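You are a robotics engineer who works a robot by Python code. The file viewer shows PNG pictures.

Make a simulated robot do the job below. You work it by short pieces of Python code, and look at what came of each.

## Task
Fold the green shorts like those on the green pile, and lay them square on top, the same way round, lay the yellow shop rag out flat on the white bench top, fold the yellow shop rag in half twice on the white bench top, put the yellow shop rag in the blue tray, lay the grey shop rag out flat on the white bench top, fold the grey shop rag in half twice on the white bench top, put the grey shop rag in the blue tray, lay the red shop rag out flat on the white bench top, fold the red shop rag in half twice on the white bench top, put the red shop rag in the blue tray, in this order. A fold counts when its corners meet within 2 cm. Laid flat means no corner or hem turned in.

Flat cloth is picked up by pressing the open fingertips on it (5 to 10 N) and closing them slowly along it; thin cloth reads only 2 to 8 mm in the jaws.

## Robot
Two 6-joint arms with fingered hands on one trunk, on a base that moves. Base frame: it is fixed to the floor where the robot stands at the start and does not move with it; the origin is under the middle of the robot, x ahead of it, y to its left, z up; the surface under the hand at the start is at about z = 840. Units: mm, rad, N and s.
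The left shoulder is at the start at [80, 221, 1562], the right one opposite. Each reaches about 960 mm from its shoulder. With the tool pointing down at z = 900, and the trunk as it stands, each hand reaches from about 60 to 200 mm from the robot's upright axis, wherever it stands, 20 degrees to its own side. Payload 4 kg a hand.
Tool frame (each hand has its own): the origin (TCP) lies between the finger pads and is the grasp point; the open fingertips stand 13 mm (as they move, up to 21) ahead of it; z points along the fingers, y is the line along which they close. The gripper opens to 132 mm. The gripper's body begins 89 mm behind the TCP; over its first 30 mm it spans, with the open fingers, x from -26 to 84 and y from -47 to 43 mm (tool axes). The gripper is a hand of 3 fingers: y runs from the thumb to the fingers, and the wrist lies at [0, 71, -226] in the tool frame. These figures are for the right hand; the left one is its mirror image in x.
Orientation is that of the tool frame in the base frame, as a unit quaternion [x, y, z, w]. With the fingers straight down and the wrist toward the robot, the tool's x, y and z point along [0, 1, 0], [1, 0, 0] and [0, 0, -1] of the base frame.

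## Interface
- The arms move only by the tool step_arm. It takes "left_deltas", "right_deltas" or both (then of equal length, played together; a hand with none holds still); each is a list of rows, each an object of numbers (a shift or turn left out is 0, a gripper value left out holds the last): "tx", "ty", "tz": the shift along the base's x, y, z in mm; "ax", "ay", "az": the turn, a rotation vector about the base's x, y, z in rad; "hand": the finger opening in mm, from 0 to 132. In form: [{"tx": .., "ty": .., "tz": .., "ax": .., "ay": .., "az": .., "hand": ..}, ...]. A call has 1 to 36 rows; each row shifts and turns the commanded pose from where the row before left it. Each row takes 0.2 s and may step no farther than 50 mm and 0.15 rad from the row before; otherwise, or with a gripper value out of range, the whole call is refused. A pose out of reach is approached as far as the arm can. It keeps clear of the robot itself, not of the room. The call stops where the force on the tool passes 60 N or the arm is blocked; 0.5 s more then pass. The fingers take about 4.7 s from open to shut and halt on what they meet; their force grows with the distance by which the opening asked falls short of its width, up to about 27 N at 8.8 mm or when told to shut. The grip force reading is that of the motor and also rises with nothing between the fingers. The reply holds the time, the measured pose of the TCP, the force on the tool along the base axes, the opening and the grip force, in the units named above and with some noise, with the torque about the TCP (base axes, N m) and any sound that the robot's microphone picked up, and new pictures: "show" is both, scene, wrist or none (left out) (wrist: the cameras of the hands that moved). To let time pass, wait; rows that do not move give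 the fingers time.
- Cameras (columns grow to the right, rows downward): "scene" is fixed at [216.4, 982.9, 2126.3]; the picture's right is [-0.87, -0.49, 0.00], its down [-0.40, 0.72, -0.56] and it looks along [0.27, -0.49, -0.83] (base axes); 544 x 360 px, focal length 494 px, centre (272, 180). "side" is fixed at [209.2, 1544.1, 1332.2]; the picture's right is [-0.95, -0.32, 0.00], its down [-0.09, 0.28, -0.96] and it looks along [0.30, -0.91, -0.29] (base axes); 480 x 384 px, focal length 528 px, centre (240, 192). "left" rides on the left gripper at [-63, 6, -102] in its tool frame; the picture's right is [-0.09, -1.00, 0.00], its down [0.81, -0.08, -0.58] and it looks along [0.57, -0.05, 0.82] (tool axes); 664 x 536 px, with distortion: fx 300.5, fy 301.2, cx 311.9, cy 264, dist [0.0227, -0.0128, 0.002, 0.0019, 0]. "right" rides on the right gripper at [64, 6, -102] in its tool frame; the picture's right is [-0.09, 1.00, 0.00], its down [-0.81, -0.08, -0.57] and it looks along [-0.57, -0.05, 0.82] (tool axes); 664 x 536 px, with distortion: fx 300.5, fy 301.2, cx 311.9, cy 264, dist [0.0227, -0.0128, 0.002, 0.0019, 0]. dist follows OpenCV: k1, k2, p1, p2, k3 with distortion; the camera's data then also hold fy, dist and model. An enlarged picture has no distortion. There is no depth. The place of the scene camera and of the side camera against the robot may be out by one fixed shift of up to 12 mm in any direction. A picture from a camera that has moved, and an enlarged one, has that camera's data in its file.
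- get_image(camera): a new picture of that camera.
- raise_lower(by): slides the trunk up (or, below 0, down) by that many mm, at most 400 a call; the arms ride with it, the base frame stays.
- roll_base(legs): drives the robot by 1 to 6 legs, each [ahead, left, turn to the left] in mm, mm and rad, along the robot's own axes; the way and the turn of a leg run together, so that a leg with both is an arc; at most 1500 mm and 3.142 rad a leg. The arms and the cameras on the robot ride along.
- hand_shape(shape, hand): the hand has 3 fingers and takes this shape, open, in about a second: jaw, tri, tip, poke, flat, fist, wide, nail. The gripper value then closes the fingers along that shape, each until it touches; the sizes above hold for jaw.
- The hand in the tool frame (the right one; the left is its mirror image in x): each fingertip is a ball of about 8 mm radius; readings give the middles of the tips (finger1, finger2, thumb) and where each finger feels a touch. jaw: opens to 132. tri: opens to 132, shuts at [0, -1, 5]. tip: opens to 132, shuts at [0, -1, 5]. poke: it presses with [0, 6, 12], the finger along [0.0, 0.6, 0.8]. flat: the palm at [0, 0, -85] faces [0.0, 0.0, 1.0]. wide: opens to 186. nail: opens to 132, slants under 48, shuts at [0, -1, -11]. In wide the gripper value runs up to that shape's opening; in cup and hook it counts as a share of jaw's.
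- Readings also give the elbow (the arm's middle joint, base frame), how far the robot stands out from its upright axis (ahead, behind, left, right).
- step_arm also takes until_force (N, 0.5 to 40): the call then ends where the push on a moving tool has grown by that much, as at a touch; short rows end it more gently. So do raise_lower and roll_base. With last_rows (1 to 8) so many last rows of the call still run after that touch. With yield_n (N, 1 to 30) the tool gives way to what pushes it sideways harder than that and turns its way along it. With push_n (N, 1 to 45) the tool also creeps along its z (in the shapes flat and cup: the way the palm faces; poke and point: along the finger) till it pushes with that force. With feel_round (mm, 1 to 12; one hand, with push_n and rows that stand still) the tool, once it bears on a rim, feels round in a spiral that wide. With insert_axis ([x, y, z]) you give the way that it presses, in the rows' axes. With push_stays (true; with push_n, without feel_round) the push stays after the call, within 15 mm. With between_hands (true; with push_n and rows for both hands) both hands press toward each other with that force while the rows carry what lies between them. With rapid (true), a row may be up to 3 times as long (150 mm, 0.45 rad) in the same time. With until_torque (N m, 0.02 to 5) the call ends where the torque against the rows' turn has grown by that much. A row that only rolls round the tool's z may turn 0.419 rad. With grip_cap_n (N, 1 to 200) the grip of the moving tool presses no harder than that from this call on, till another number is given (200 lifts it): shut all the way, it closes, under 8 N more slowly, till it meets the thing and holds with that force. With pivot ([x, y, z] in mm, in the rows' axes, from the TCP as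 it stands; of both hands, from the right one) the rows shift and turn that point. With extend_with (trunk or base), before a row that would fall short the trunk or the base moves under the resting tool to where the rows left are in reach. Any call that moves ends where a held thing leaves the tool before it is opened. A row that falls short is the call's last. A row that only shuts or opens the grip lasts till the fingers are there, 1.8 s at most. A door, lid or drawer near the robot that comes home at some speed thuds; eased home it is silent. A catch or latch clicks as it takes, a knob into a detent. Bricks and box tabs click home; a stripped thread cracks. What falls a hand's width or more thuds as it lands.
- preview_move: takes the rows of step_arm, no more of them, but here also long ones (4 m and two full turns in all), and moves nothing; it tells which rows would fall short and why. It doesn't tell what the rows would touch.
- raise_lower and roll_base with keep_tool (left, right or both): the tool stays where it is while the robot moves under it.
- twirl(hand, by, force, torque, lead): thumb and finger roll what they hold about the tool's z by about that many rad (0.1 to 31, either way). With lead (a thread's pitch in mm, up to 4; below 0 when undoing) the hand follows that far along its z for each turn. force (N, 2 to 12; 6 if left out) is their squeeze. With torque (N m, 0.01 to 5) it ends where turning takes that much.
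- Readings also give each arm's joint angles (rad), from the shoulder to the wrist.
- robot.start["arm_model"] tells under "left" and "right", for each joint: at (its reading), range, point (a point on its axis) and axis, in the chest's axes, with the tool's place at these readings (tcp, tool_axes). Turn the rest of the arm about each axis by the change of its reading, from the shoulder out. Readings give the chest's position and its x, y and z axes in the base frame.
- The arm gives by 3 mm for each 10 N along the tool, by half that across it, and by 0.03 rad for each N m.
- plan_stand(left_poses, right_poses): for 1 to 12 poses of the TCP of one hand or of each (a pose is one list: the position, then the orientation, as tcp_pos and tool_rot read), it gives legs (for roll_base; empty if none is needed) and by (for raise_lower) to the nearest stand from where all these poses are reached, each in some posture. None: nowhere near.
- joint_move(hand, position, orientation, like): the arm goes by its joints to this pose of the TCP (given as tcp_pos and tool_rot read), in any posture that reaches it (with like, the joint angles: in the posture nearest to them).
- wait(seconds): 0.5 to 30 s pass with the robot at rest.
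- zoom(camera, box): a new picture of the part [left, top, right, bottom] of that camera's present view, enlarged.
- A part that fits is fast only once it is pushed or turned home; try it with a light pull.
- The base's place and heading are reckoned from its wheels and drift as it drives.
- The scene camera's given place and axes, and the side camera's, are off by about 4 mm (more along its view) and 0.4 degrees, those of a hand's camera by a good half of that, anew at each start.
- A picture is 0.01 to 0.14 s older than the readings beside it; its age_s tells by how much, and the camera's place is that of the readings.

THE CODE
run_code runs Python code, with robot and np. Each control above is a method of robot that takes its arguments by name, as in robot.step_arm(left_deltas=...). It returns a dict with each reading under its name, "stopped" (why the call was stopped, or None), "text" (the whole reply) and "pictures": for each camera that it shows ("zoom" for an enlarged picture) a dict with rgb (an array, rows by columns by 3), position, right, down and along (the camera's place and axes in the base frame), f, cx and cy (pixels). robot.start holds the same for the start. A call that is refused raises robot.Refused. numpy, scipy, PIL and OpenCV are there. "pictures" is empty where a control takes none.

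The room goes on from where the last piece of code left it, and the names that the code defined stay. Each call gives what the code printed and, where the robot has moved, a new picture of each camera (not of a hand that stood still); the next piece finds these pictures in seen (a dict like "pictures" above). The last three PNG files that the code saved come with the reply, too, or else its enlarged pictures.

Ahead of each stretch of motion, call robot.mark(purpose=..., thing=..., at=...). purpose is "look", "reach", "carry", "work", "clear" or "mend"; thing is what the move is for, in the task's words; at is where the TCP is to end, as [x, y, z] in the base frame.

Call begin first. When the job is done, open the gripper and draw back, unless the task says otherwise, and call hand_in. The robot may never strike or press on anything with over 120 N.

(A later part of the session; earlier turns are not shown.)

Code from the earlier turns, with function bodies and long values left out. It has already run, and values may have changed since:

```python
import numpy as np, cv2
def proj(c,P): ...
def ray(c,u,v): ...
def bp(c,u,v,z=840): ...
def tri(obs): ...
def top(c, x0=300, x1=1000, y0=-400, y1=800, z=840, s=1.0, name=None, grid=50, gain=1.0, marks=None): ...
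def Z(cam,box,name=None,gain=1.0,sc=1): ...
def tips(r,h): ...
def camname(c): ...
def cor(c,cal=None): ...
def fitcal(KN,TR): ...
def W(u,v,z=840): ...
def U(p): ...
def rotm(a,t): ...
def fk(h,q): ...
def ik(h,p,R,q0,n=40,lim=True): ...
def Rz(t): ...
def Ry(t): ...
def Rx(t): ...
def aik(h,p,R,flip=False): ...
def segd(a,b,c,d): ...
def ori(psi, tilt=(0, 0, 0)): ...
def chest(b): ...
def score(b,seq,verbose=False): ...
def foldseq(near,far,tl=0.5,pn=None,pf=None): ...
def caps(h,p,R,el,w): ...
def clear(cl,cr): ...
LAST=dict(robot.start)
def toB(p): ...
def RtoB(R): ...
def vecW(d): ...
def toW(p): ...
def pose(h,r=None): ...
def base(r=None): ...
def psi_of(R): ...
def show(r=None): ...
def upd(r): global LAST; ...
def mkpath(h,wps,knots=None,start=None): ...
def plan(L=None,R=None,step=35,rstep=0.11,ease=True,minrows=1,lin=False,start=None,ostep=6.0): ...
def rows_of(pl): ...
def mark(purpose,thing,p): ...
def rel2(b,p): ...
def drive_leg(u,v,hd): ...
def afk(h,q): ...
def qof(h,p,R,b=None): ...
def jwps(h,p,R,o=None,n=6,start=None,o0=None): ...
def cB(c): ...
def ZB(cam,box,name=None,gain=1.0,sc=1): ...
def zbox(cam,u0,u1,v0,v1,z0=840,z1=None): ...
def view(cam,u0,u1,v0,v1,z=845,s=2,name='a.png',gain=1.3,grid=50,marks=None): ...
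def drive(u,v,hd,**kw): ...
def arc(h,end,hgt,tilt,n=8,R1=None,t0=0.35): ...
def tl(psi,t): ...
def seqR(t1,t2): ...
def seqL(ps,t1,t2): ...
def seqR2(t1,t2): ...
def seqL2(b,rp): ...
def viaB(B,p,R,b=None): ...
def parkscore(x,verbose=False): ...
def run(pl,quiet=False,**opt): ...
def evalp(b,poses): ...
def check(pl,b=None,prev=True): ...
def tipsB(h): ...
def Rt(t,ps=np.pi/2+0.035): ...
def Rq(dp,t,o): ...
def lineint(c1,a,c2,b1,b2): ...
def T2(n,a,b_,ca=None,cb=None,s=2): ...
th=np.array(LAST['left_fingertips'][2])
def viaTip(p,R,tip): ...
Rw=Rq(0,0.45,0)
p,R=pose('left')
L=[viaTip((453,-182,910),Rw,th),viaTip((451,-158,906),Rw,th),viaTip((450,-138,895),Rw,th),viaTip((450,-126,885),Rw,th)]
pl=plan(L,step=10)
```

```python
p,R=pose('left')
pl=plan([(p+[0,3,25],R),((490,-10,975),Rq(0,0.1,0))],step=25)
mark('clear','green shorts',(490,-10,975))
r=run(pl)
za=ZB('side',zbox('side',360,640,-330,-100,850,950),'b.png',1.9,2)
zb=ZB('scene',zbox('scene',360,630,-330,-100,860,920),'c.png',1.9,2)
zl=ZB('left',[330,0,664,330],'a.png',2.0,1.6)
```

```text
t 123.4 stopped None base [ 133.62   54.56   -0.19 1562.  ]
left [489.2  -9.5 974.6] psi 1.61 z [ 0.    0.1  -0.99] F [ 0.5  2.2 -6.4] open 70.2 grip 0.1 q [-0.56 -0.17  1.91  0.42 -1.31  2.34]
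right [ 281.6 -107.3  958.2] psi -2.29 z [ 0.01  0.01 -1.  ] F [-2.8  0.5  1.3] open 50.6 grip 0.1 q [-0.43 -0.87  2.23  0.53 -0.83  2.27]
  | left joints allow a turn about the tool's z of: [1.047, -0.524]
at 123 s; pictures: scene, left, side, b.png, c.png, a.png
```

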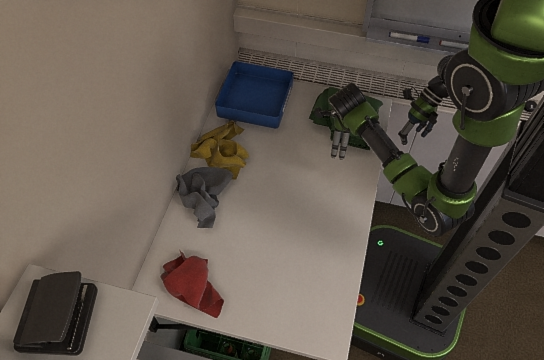

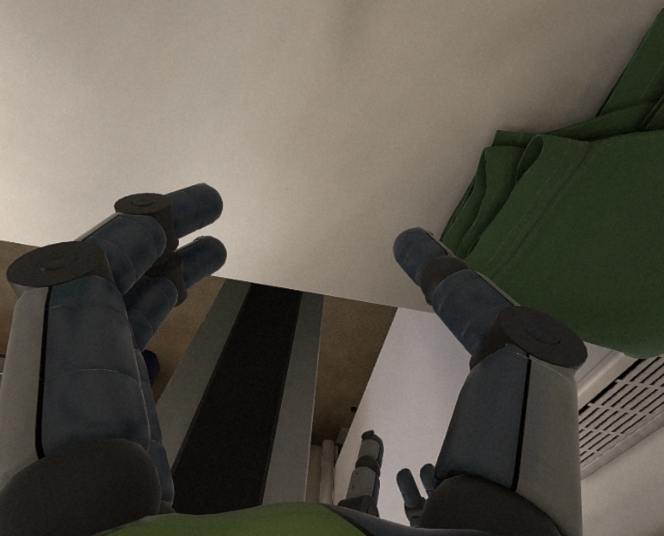

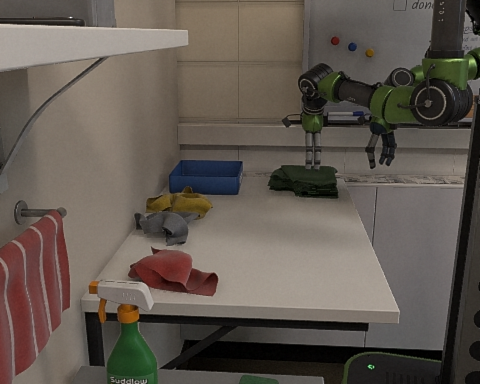

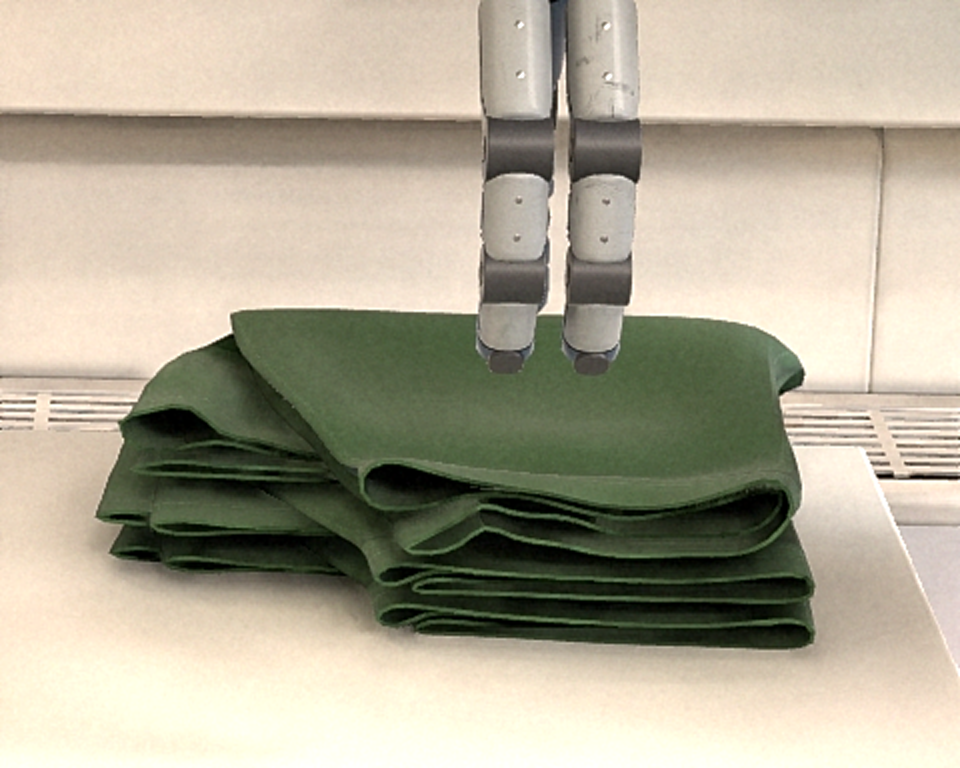

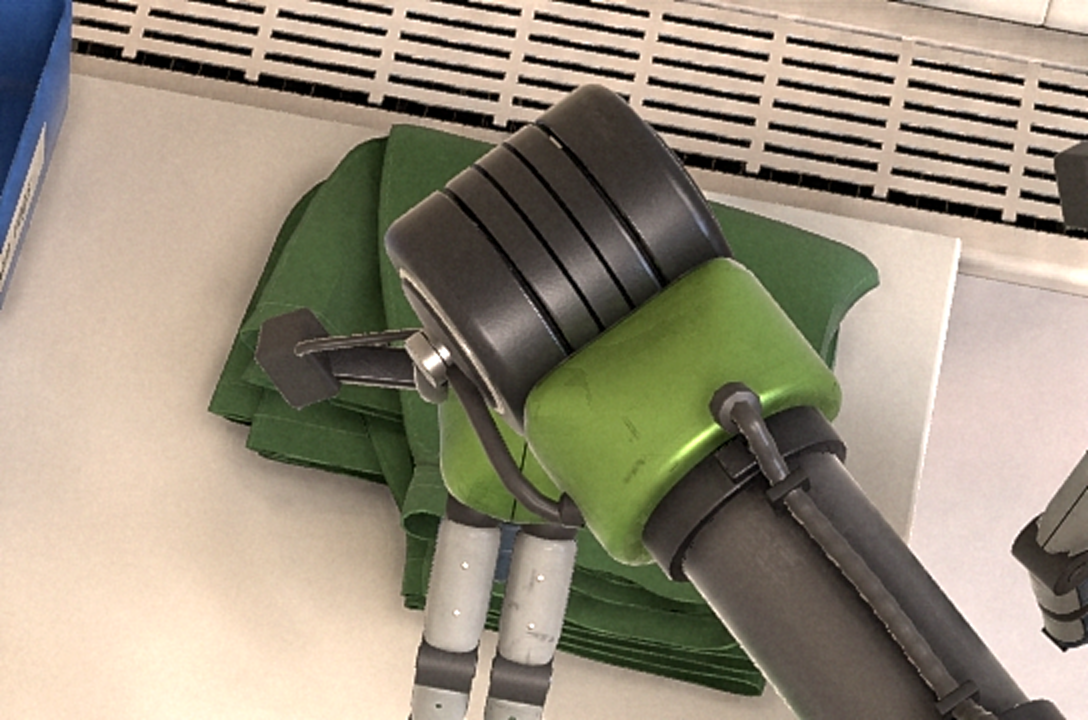

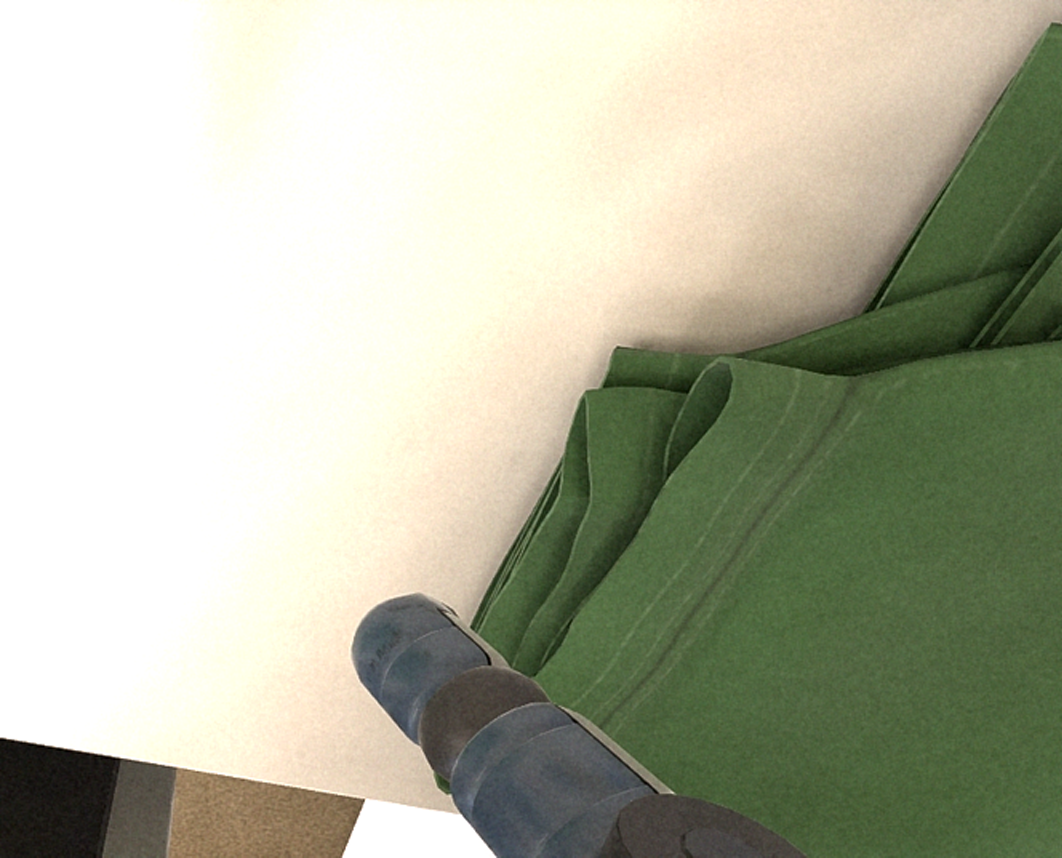

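```python
print('top waist',tri([(za,360/2,478/2),(zb,402/2,518/2),(zl,722/1.6,358/1.6)]))
print('low waist',tri([(za,405/2,549/2),(zl,586/1.6,391/1.6)]))
print('pile waist',tri([(za,378/2,574/2),(zb,402/2,593/2),(zl,616/1.6,346/1.6)]))
```

```text
top waist (array([ 531.9, -120.3,  890.6]), [0.7, 1.0, 0.9])
low waist (array([ 518.6, -102.8,  873.4]), [0.4, 0.4])
pile waist (array([ 526.9, -110. ,  863.1]), [0.5, 0.1, 0.5])
at 123 s; pictures: none, as the robot has not moved
```

```python
Rw=Rq(0,0.35,0)
L=[viaTip((519,-125,925),Rw,th),viaTip((520,-134,900),Rw,th),viaTip((520,-133,880),Rw,th)]
pl=plan(L,step=25);check(pl,prev=False)
mark('work','green shorts',viaTip((513,-121,880),Rw,th)[0])
r=run(pl)
r=run(plan([viaTip((513,-120,879.5),Rw,th)],step=4,ease=False))
za=ZB('side',zbox('side',360,640,-330,-100,850,950),'b.png',1.9,2)
zl=ZB('left',[280,100,530,350],'a.png',2.0,1.4)
```

```text
rows 8 margin(row,joint) {'left': (0.5, 5, 5)} clear (115, 8)
t 125.5 stopped None base [ 133.03   53.88   -0.19 1562.1 ]
left [520.2 -95.4 901.7] psi 1.61 z [-0.    0.33 -0.94] F [-0.5  0.9  0.6] open 67.9 grip 0.0 q [-0.74  0.19  1.31  0.21 -1.2   2.5 ]
right [ 281.2 -107.7  958. ] psi -2.29 z [ 0.01  0.01 -1.  ] F [-3.2  0.1  0.4] open 50.6 grip 0.0 q [-0.43 -0.87  2.23  0.53 -0.83  2.27]
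  | left joints allow a turn about the tool's z of: [1.745, -0.349]
t 127.1 stopped None base [ 133.59   53.22   -0.19 1562.1 ]
left [514.8 -85.5 901.8] psi 1.61 z [ 0.01  0.32 -0.95] F [ 4.3 -3.9  8.1] open 71.8 grip 0.1 q [-0.74  0.14  1.37  0.21 -1.2   2.49]
right [ 281.7 -108.2  957.9] psi -2.29 z [ 0.01  0.01 -1.  ] F [-3.   0.4  1. ] open 50.6 grip 0.2 q [-0.43 -0.87  2.23  0.53 -0.83  2.27]
  | left joints allow a turn about the tool's z of: [2.094, -0.349]
at 127 s; pictures: scene, left, side, b.png, a.png
```

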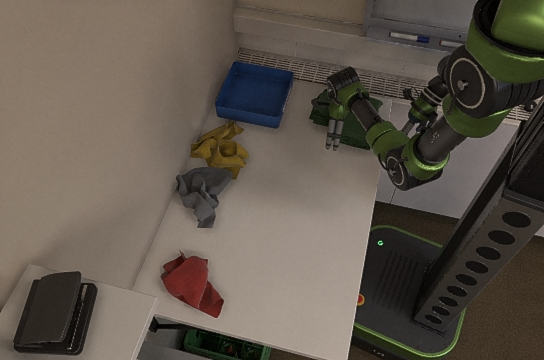

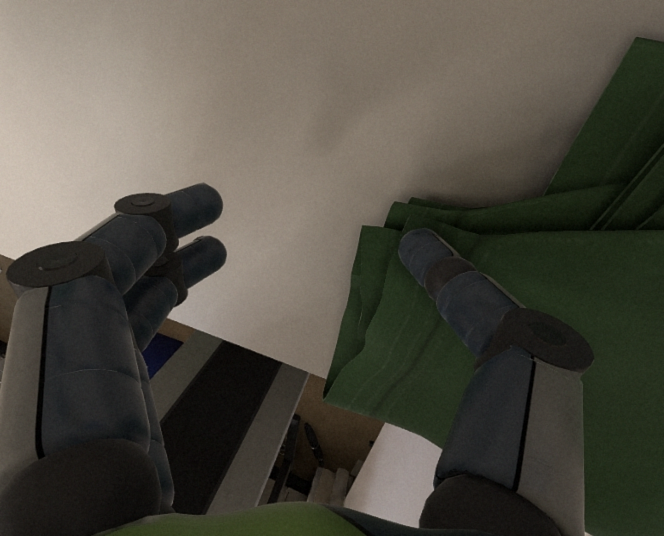

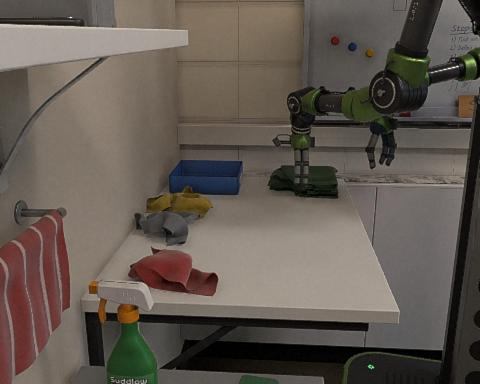

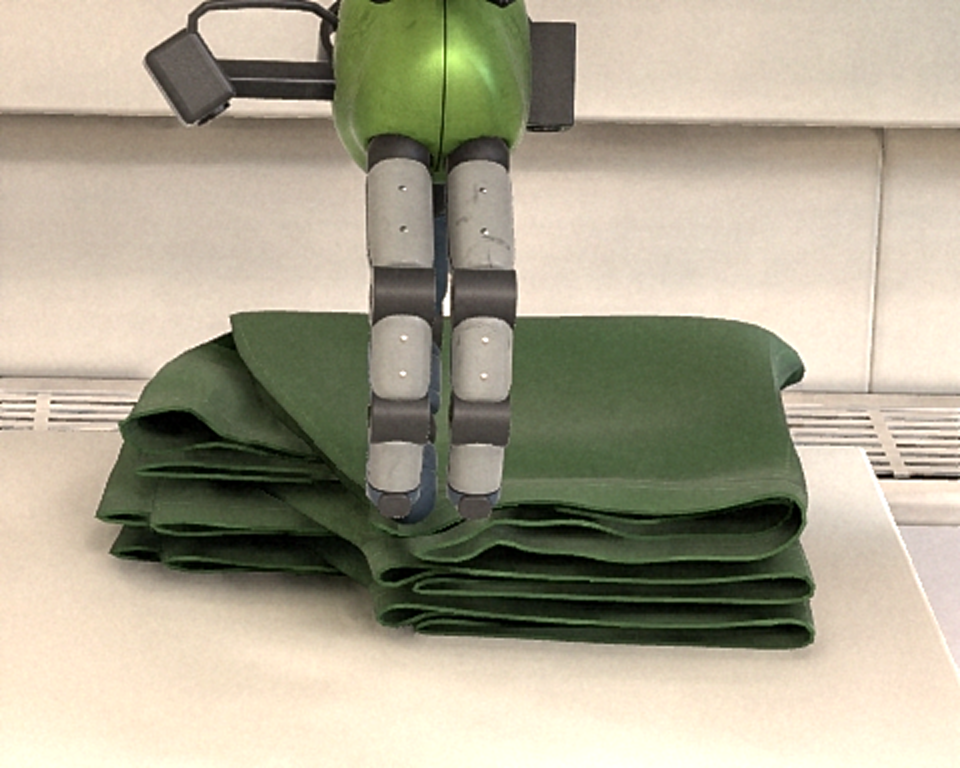

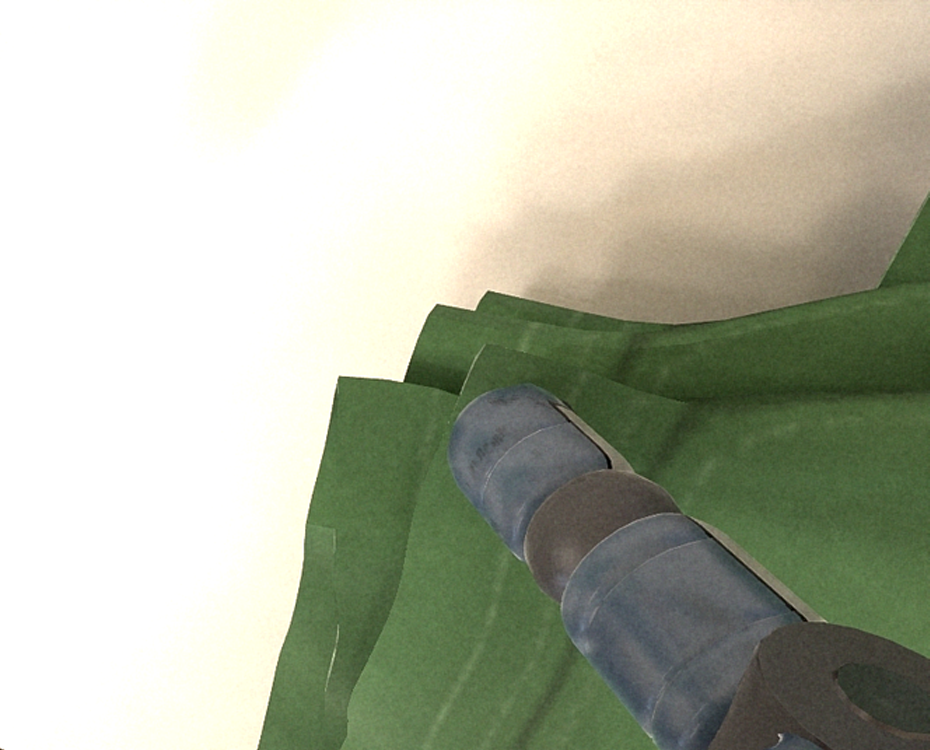

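```python
p,R=pose('left')
L=[(p+[0,0,28],R),viaTip((575,-190,925),Rw,th),viaTip((594,-213,905),Rw,th)]
pl=plan(L,step=25);check(pl,prev=False)
mark('work','green shorts',viaTip((589,-200,884),Rw,th)[0])
r=run(pl)
za=ZB('side',zbox('side',360,640,-330,-100,850,950),'b.png',1.9,2)
zb=ZB('scene',zbox('scene',360,630,-330,-100,860,920),'c.png',1.9,2)
zl=ZB('left',[200,160,500,400],'a.png',2.0,1.4)
```

```text
rows 9 margin(row,joint) {'left': (0.34, 9, 5)} clear (117, 2)
DID NOT ARRIVE
t 129.5 stopped None base [ 134.56   52.97   -0.19 1562.  ]
left [ 590.3 -167.   916.9] psi 1.6 z [-0.01  0.37 -0.93] F [-1.8  2.4 -5.6] open 69.0 grip 0.1 q [-0.73  0.55  0.82  0.2  -1.11  2.45]
right [ 282.2 -108.2  958. ] psi -2.29 z [ 0.01  0.01 -1.  ] F [-3.8  0.2  1.2] open 50.6 grip 0.0 q [-0.43 -0.87  2.23  0.53 -0.83  2.27]
  | left joints allow a turn about the tool's z of: [0.524, -0.349]
at 129 s; pictures: scene, left, side, b.png, c.png, a.png
```

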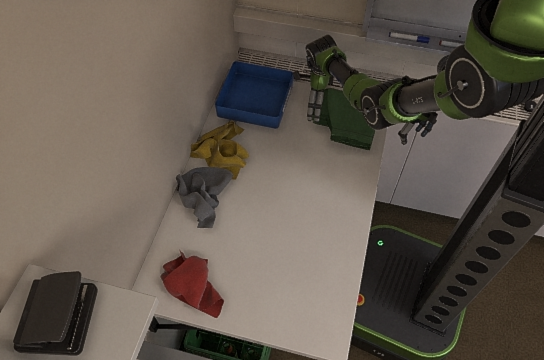

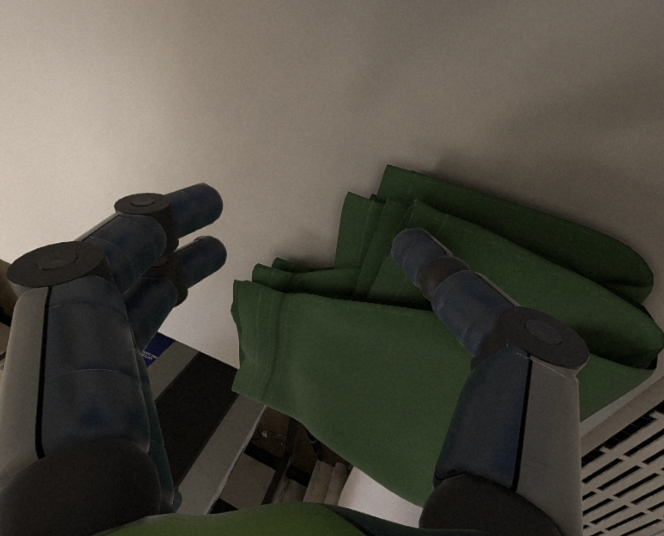

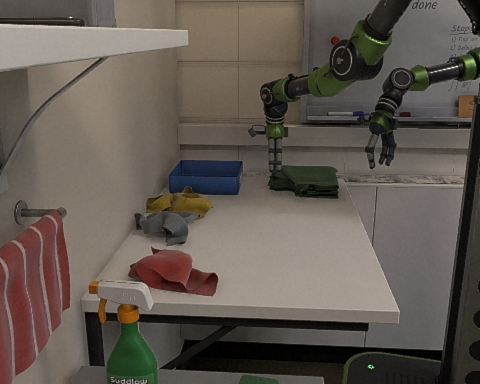

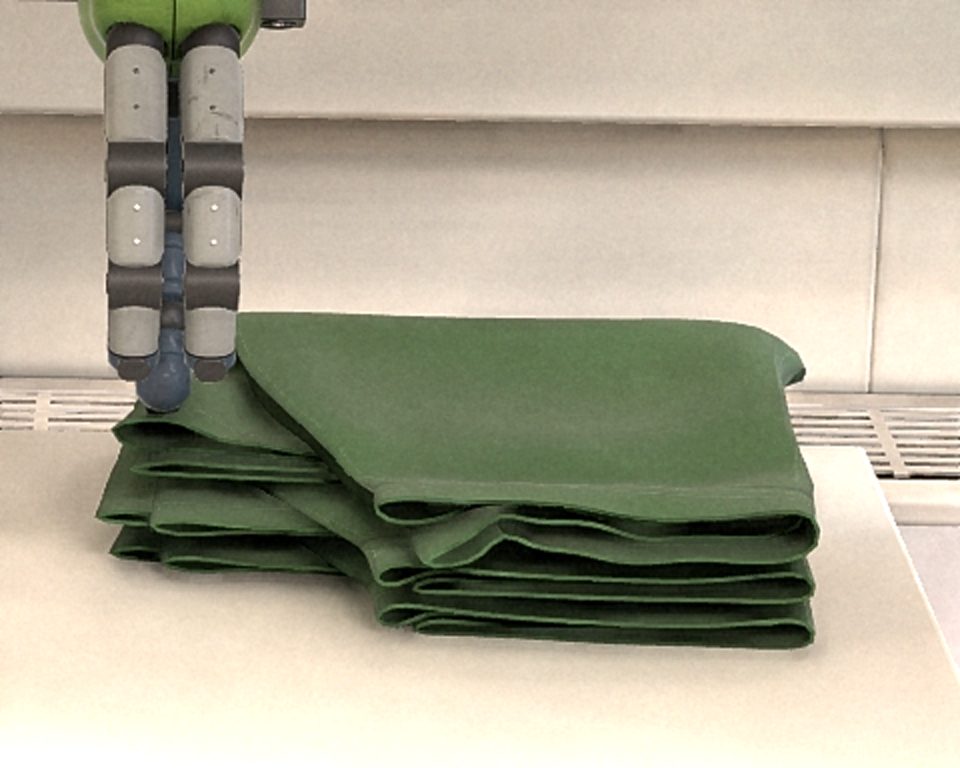

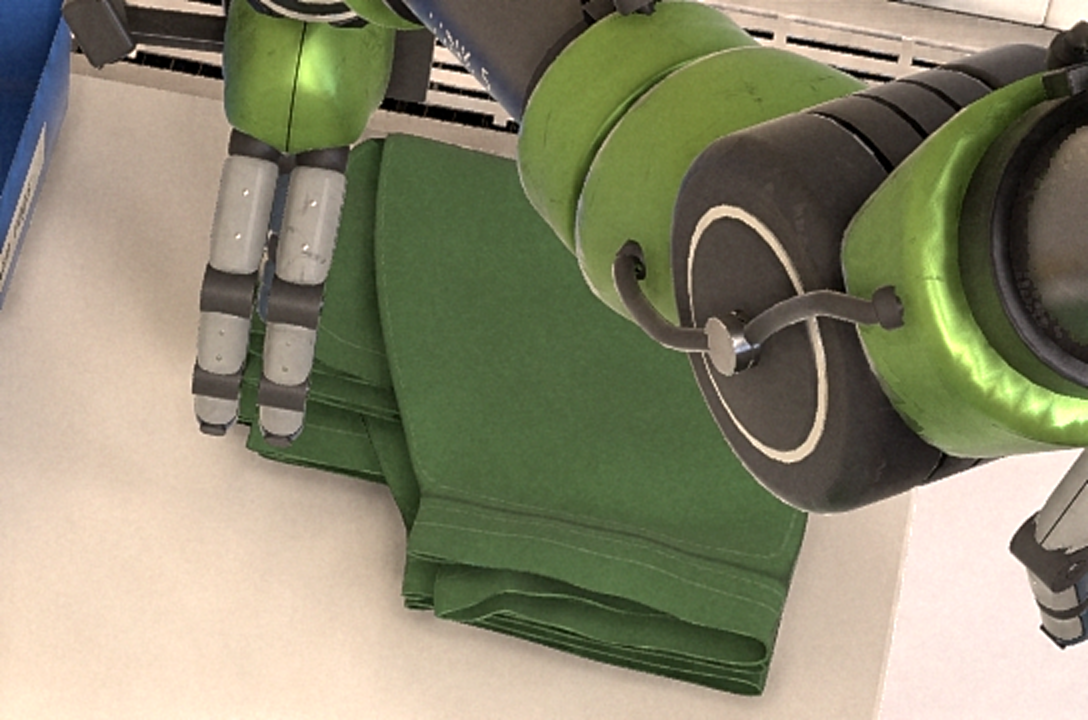

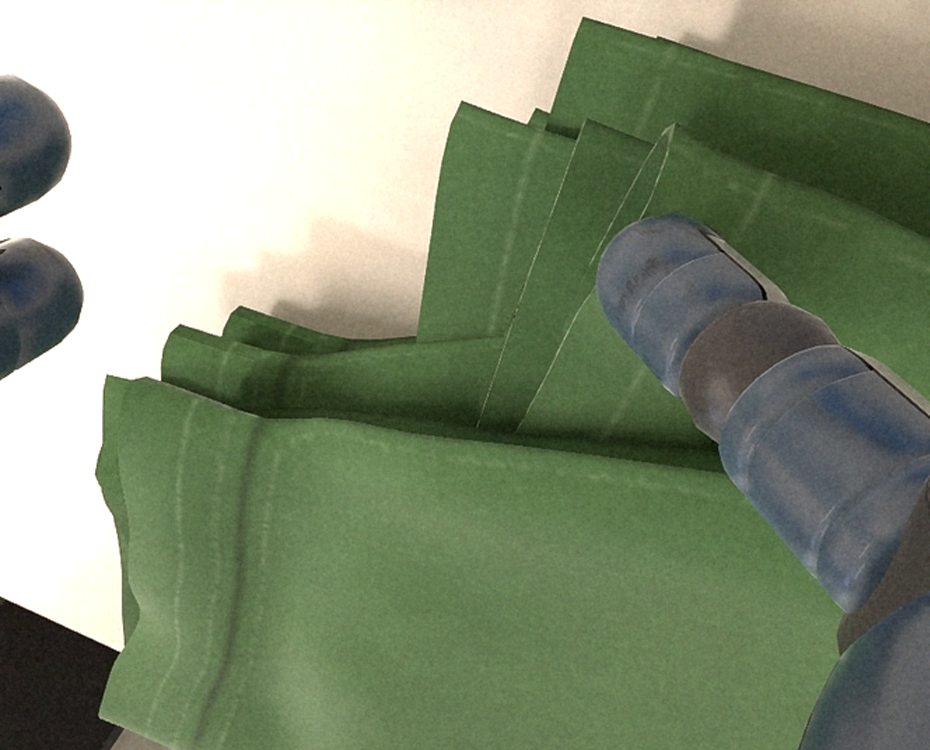

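```python
print('top waist',tri([(za,374/2,506/2),(zb,408/2,552/2),(zl,147/1.4,378/1.4)]))
print('low waist',tri([(za,427/2,565/2),(zb,437/2,617/2),(zl,106/1.4,376/1.4)]))
print('top hem',tri([(za,113/2,428/2),(zl,674/1.4,124/1.4)]))
print('low hem',tri([(za,130/2,468/2),(zl,586/1.4,119/1.4)]))
print('spine waist',tri([(za,820/2,535/2),(zb,767/2,655/2)]), 'fold out',bp(zb,386/2,134/2,890))
print(tipsB('left'))
```

```text
top waist (array([ 527.7, -114.8,  882.3]), [1.0, 1.1, 0.5])
low waist (array([512.3, -96.9, 870.3]), [0.1, 0.1, 0.2])
top hem (array([ 608.2, -198.9,  883. ]), [0.5, 0.5])
low hem (array([ 602.3, -186.6,  873.4]), [0.6, 0.6])
spine waist (array([396.3, -99.5, 881.8]), [0.3, 0.3]) fold out [ 572.6 -304.9  890. ]
[[ 601.47447334 -125.68138358  928.39102769]
 [ 576.85709492 -125.48094748  928.45814724]
 [ 591.90577822 -206.33864619  897.11010599]]
at 129 s; pictures: none, as the robot has not moved
```

```python
p,R=pose('left');t0=tipsB('left')[2]
d=np.array([592,-210,879.5])-t0
r=run(plan([(p+d,R)],step=8,ease=False))
r=run(plan([(p+d+[-7,20,-0.5],R)],step=5,ease=False,start={'left':(p+d,R)}))
za=ZB('side',zbox('side',360,640,-330,-100,850,950),'b.png',1.9,2)
zl=ZB('left',[200,160,500,400],'a.png',2.0,1.4)
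```

```text
t 130.6 stopped None base [ 133.4    53.68   -0.19 1562.1 ]
left [ 590.8 -172.5  901.7] psi 1.6 z [-0.01  0.37 -0.93] F [-1.7  3.7  1.7] open 65.8 grip 0.1 q [-0.73  0.59  0.69  0.22 -1.02  2.44]
right [ 281.5 -107.9  958. ] psi -2.29 z [ 0.01  0.01 -1.  ] F [-3.2  0.3  0.8] open 50.6 grip 0.2 q [-0.43 -0.87  2.23  0.53 -0.83  2.27]
  | left joints allow a turn about the tool's z of: [0.349, -0.349]
t 132.2 stopped None base [ 133.49   52.83   -0.19 1562.  ]
left [ 585.6 -156.1  903.5] psi 1.6 z [-0.    0.35 -0.94] F [ 1.1 -2.8  3.9] open 72.0 grip 0.0 q [-0.72  0.49  0.86  0.22 -1.08  2.44]
right [ 281.5 -108.4  957.9] psi -2.29 z [ 0.01  0.01 -1.  ] F [-3.3  0.7  1.4] open 50.6 grip 0.1 q [-0.43 -0.87  2.23  0.53 -0.83  2.27]
  | left joints allow a turn about the tool's z of: [0.698, -0.349]
at 133 s; pictures: scene, left, side, b.png, a.png
```

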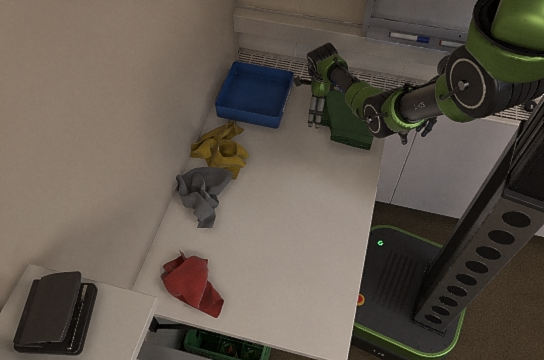

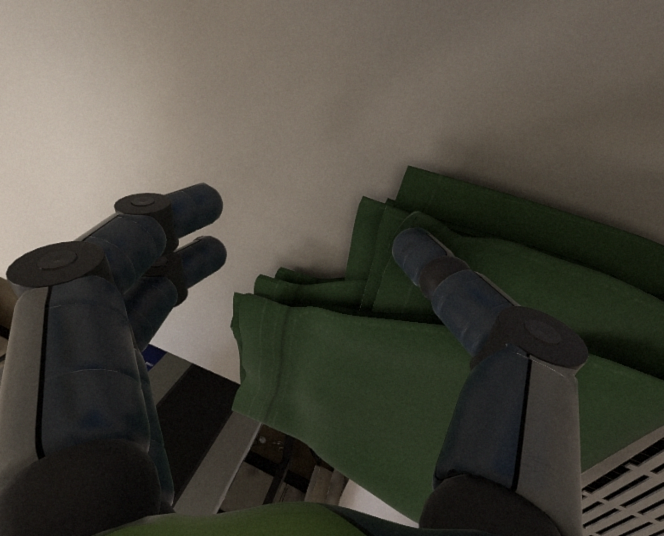

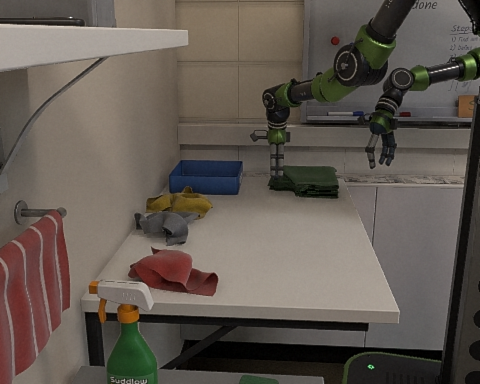

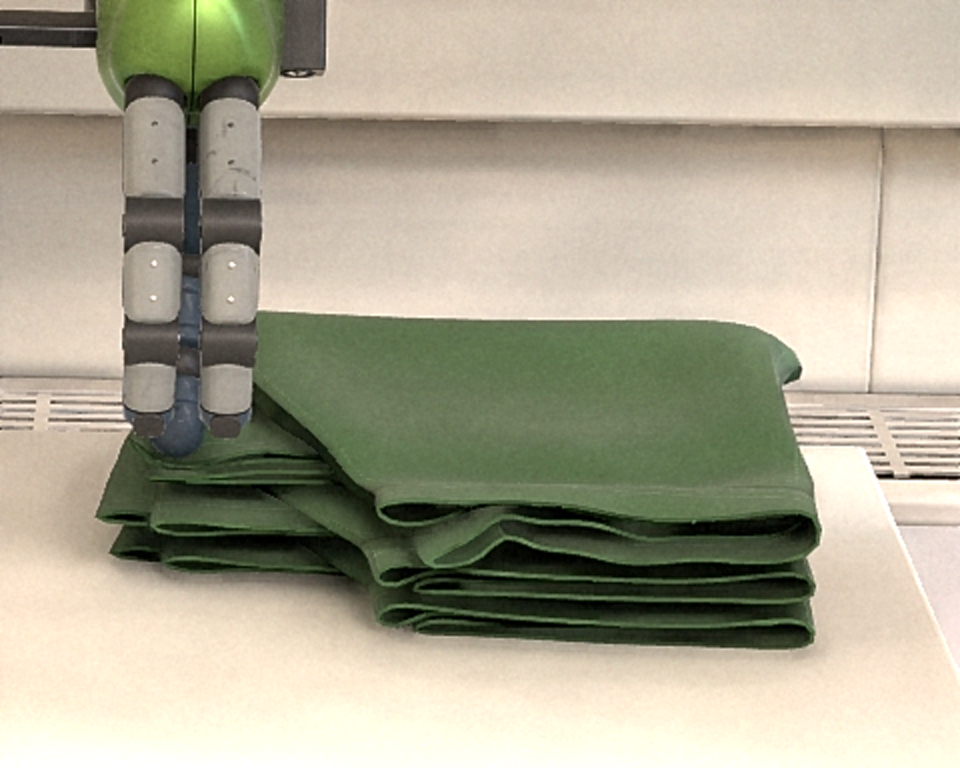

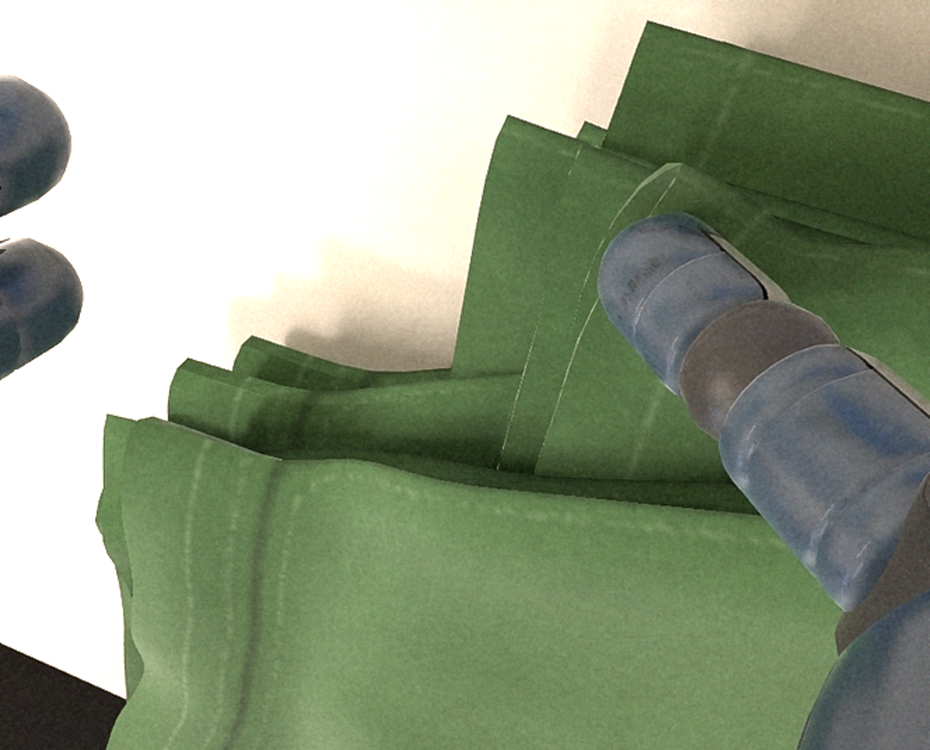

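```python
fm=np.array([0,43,4.8]);Rf=Rq(0,-0.45,0)
p,R=pose('left');pc=p+[-1.5,3.5,-4]
L=[(pc+[0,0,30],R),viaTip((535,-70,925),Rq(0,-0.1,0),fm),viaTip((517,-76,890),Rf,fm),viaTip((517,-84,873.5),Rf,fm)]
pl=plan(L,step=25,rstep=0.13,start={'left':(pc,R)});check(pl,prev=False)
mark('work','green shorts',viaTip((520,-101,873),Rf,fm)[0])
r=run(pl);print(tipsB('left'))
za=ZB('side',zbox('side',360,640,-330,-100,850,950),'b.png',1.9,2)
zl=ZB('left',[120,80,420,330],'a.png',2.0,1.4)
```

```text
rows 11 margin(row,joint) {'left': (0.35, 0, 5)} clear (133, 0)
t 135.3 stopped None base [ 133.91   54.07   -0.19 1562.  ]
left [ 517.4 -117.9  896.5] psi 1.6 z [-0.01 -0.41 -0.91] F [-0.1  2.9 -4.1] open 70.2 grip 0.1 q [-0.49 -0.06  1.41  1.17 -0.85  1.68]
right [ 281.8 -107.6  958.1] psi -2.29 z [ 0.01  0.01 -1.  ] F [-3.3  0.1  0.7] open 50.6 grip 0.1 q [-0.43 -0.87  2.23  0.53 -0.83  2.27]
  | left joints allow a turn about the tool's z of: [5.236, -0.524]
[[ 528.65455927  -81.10359833  874.49336804]
 [ 504.03809456  -80.88716959  874.28642826]
 [ 518.20592332 -159.45796485  909.91594918]]
at 135 s; pictures: scene, left, side, b.png, a.png
```

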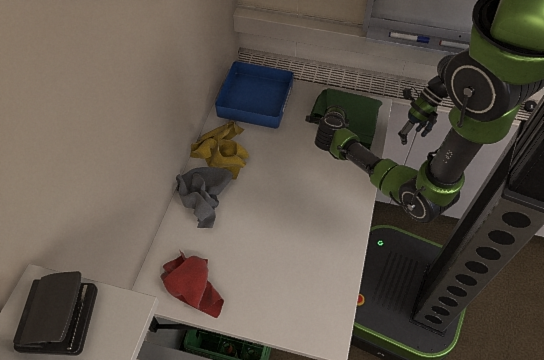

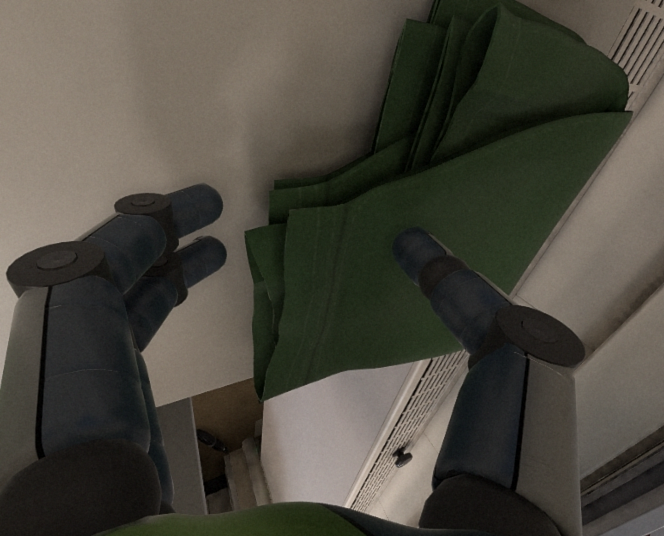

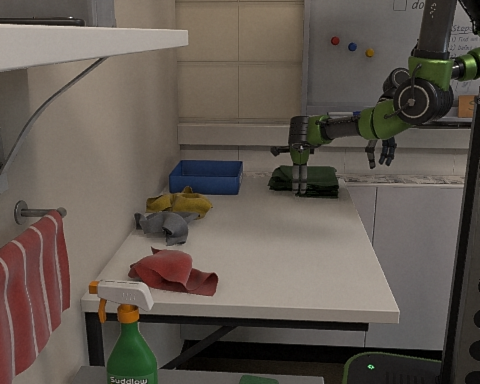

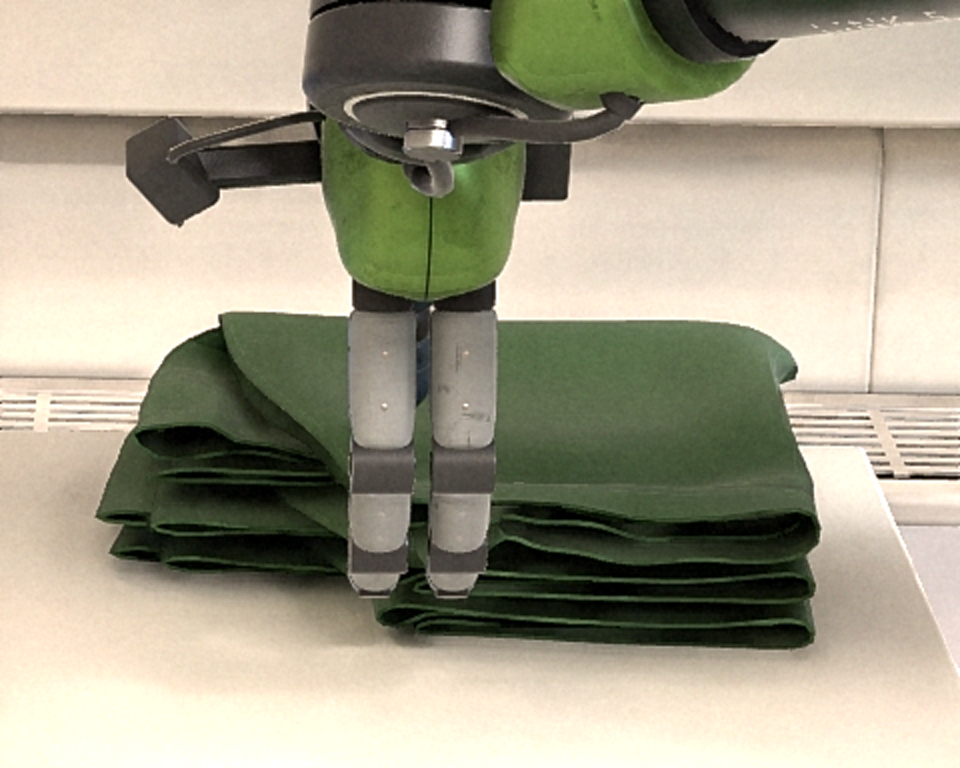

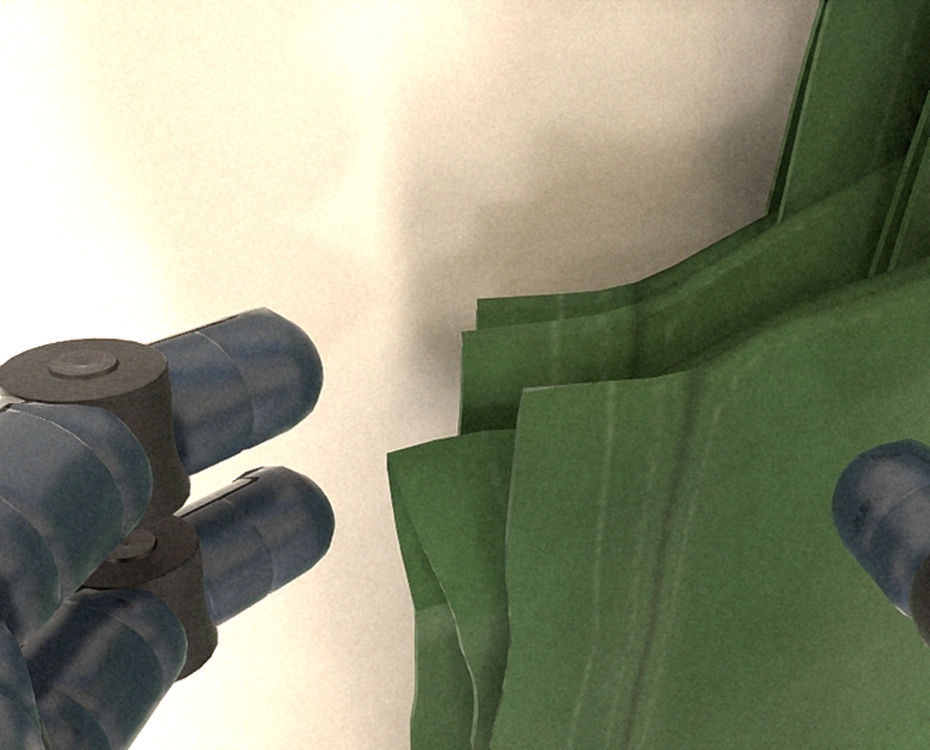

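```python
p,R=pose('left')
r=run(plan([(p+[2,-7,-1],R),(p+[7,-21,-1],R)],step=5,ease=False,lin=True))
zl=ZB('left',[120,80,420,330],'a.png',2.0,1.4)
pl=plan([(p+[7,0,5],R),((530,60,960),Rq(0,-0.15,0))],step=30)
mark('clear','green shorts',(530,60,960))
r=run(pl)
za=ZB('side',zbox('side',360,640,-330,-100,850,950),'b.png',1.9,2)
zb=ZB('scene',zbox('scene',360,630,-330,-100,860,920),'c.png',1.9,2)
```

```text
t 136.9 stopped None base [ 133.91   54.07   -0.19 1562.  ]
left [ 524.3 -139.6  895.1] psi 1.6 z [-0.01 -0.41 -0.91] F [-0.4  3.1 -4.6] open 70.4 grip 0.1 q [-0.53 -0.01  1.35  1.18 -0.82  1.69]
right [ 281.8 -107.6  958.1] psi -2.29 z [ 0.01  0.01 -1.  ] F [-3.2 -0.   0.9] open 50.6 grip 0.1 q [-0.43 -0.87  2.23  0.53 -0.83  2.27]
  | left joints allow a turn about the tool's z of: [5.236, -0.524]
t 139.3 stopped None base [ 133.55   54.68   -0.19 1562.  ]
left [530.2  60.3 960.2] psi 1.61 z [ 0.   -0.15 -0.99] F [-0.6  2.2 -5.8] open 70.2 grip 0.1 q [-0.13 -0.25  1.88  0.8  -1.34  1.87]
right [ 281.6 -107.2  958.2] psi -2.29 z [ 0.01  0.01 -1.  ] F [-3.2  0.4  1.1] open 50.6 grip 0.0 q [-0.43 -0.87  2.23  0.53 -0.83  2.27]
  | left joints allow a turn about the tool's z of: [1.047, -0.873]
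at 139 s; pictures: scene, left, side, a.png, b.png, c.png
```

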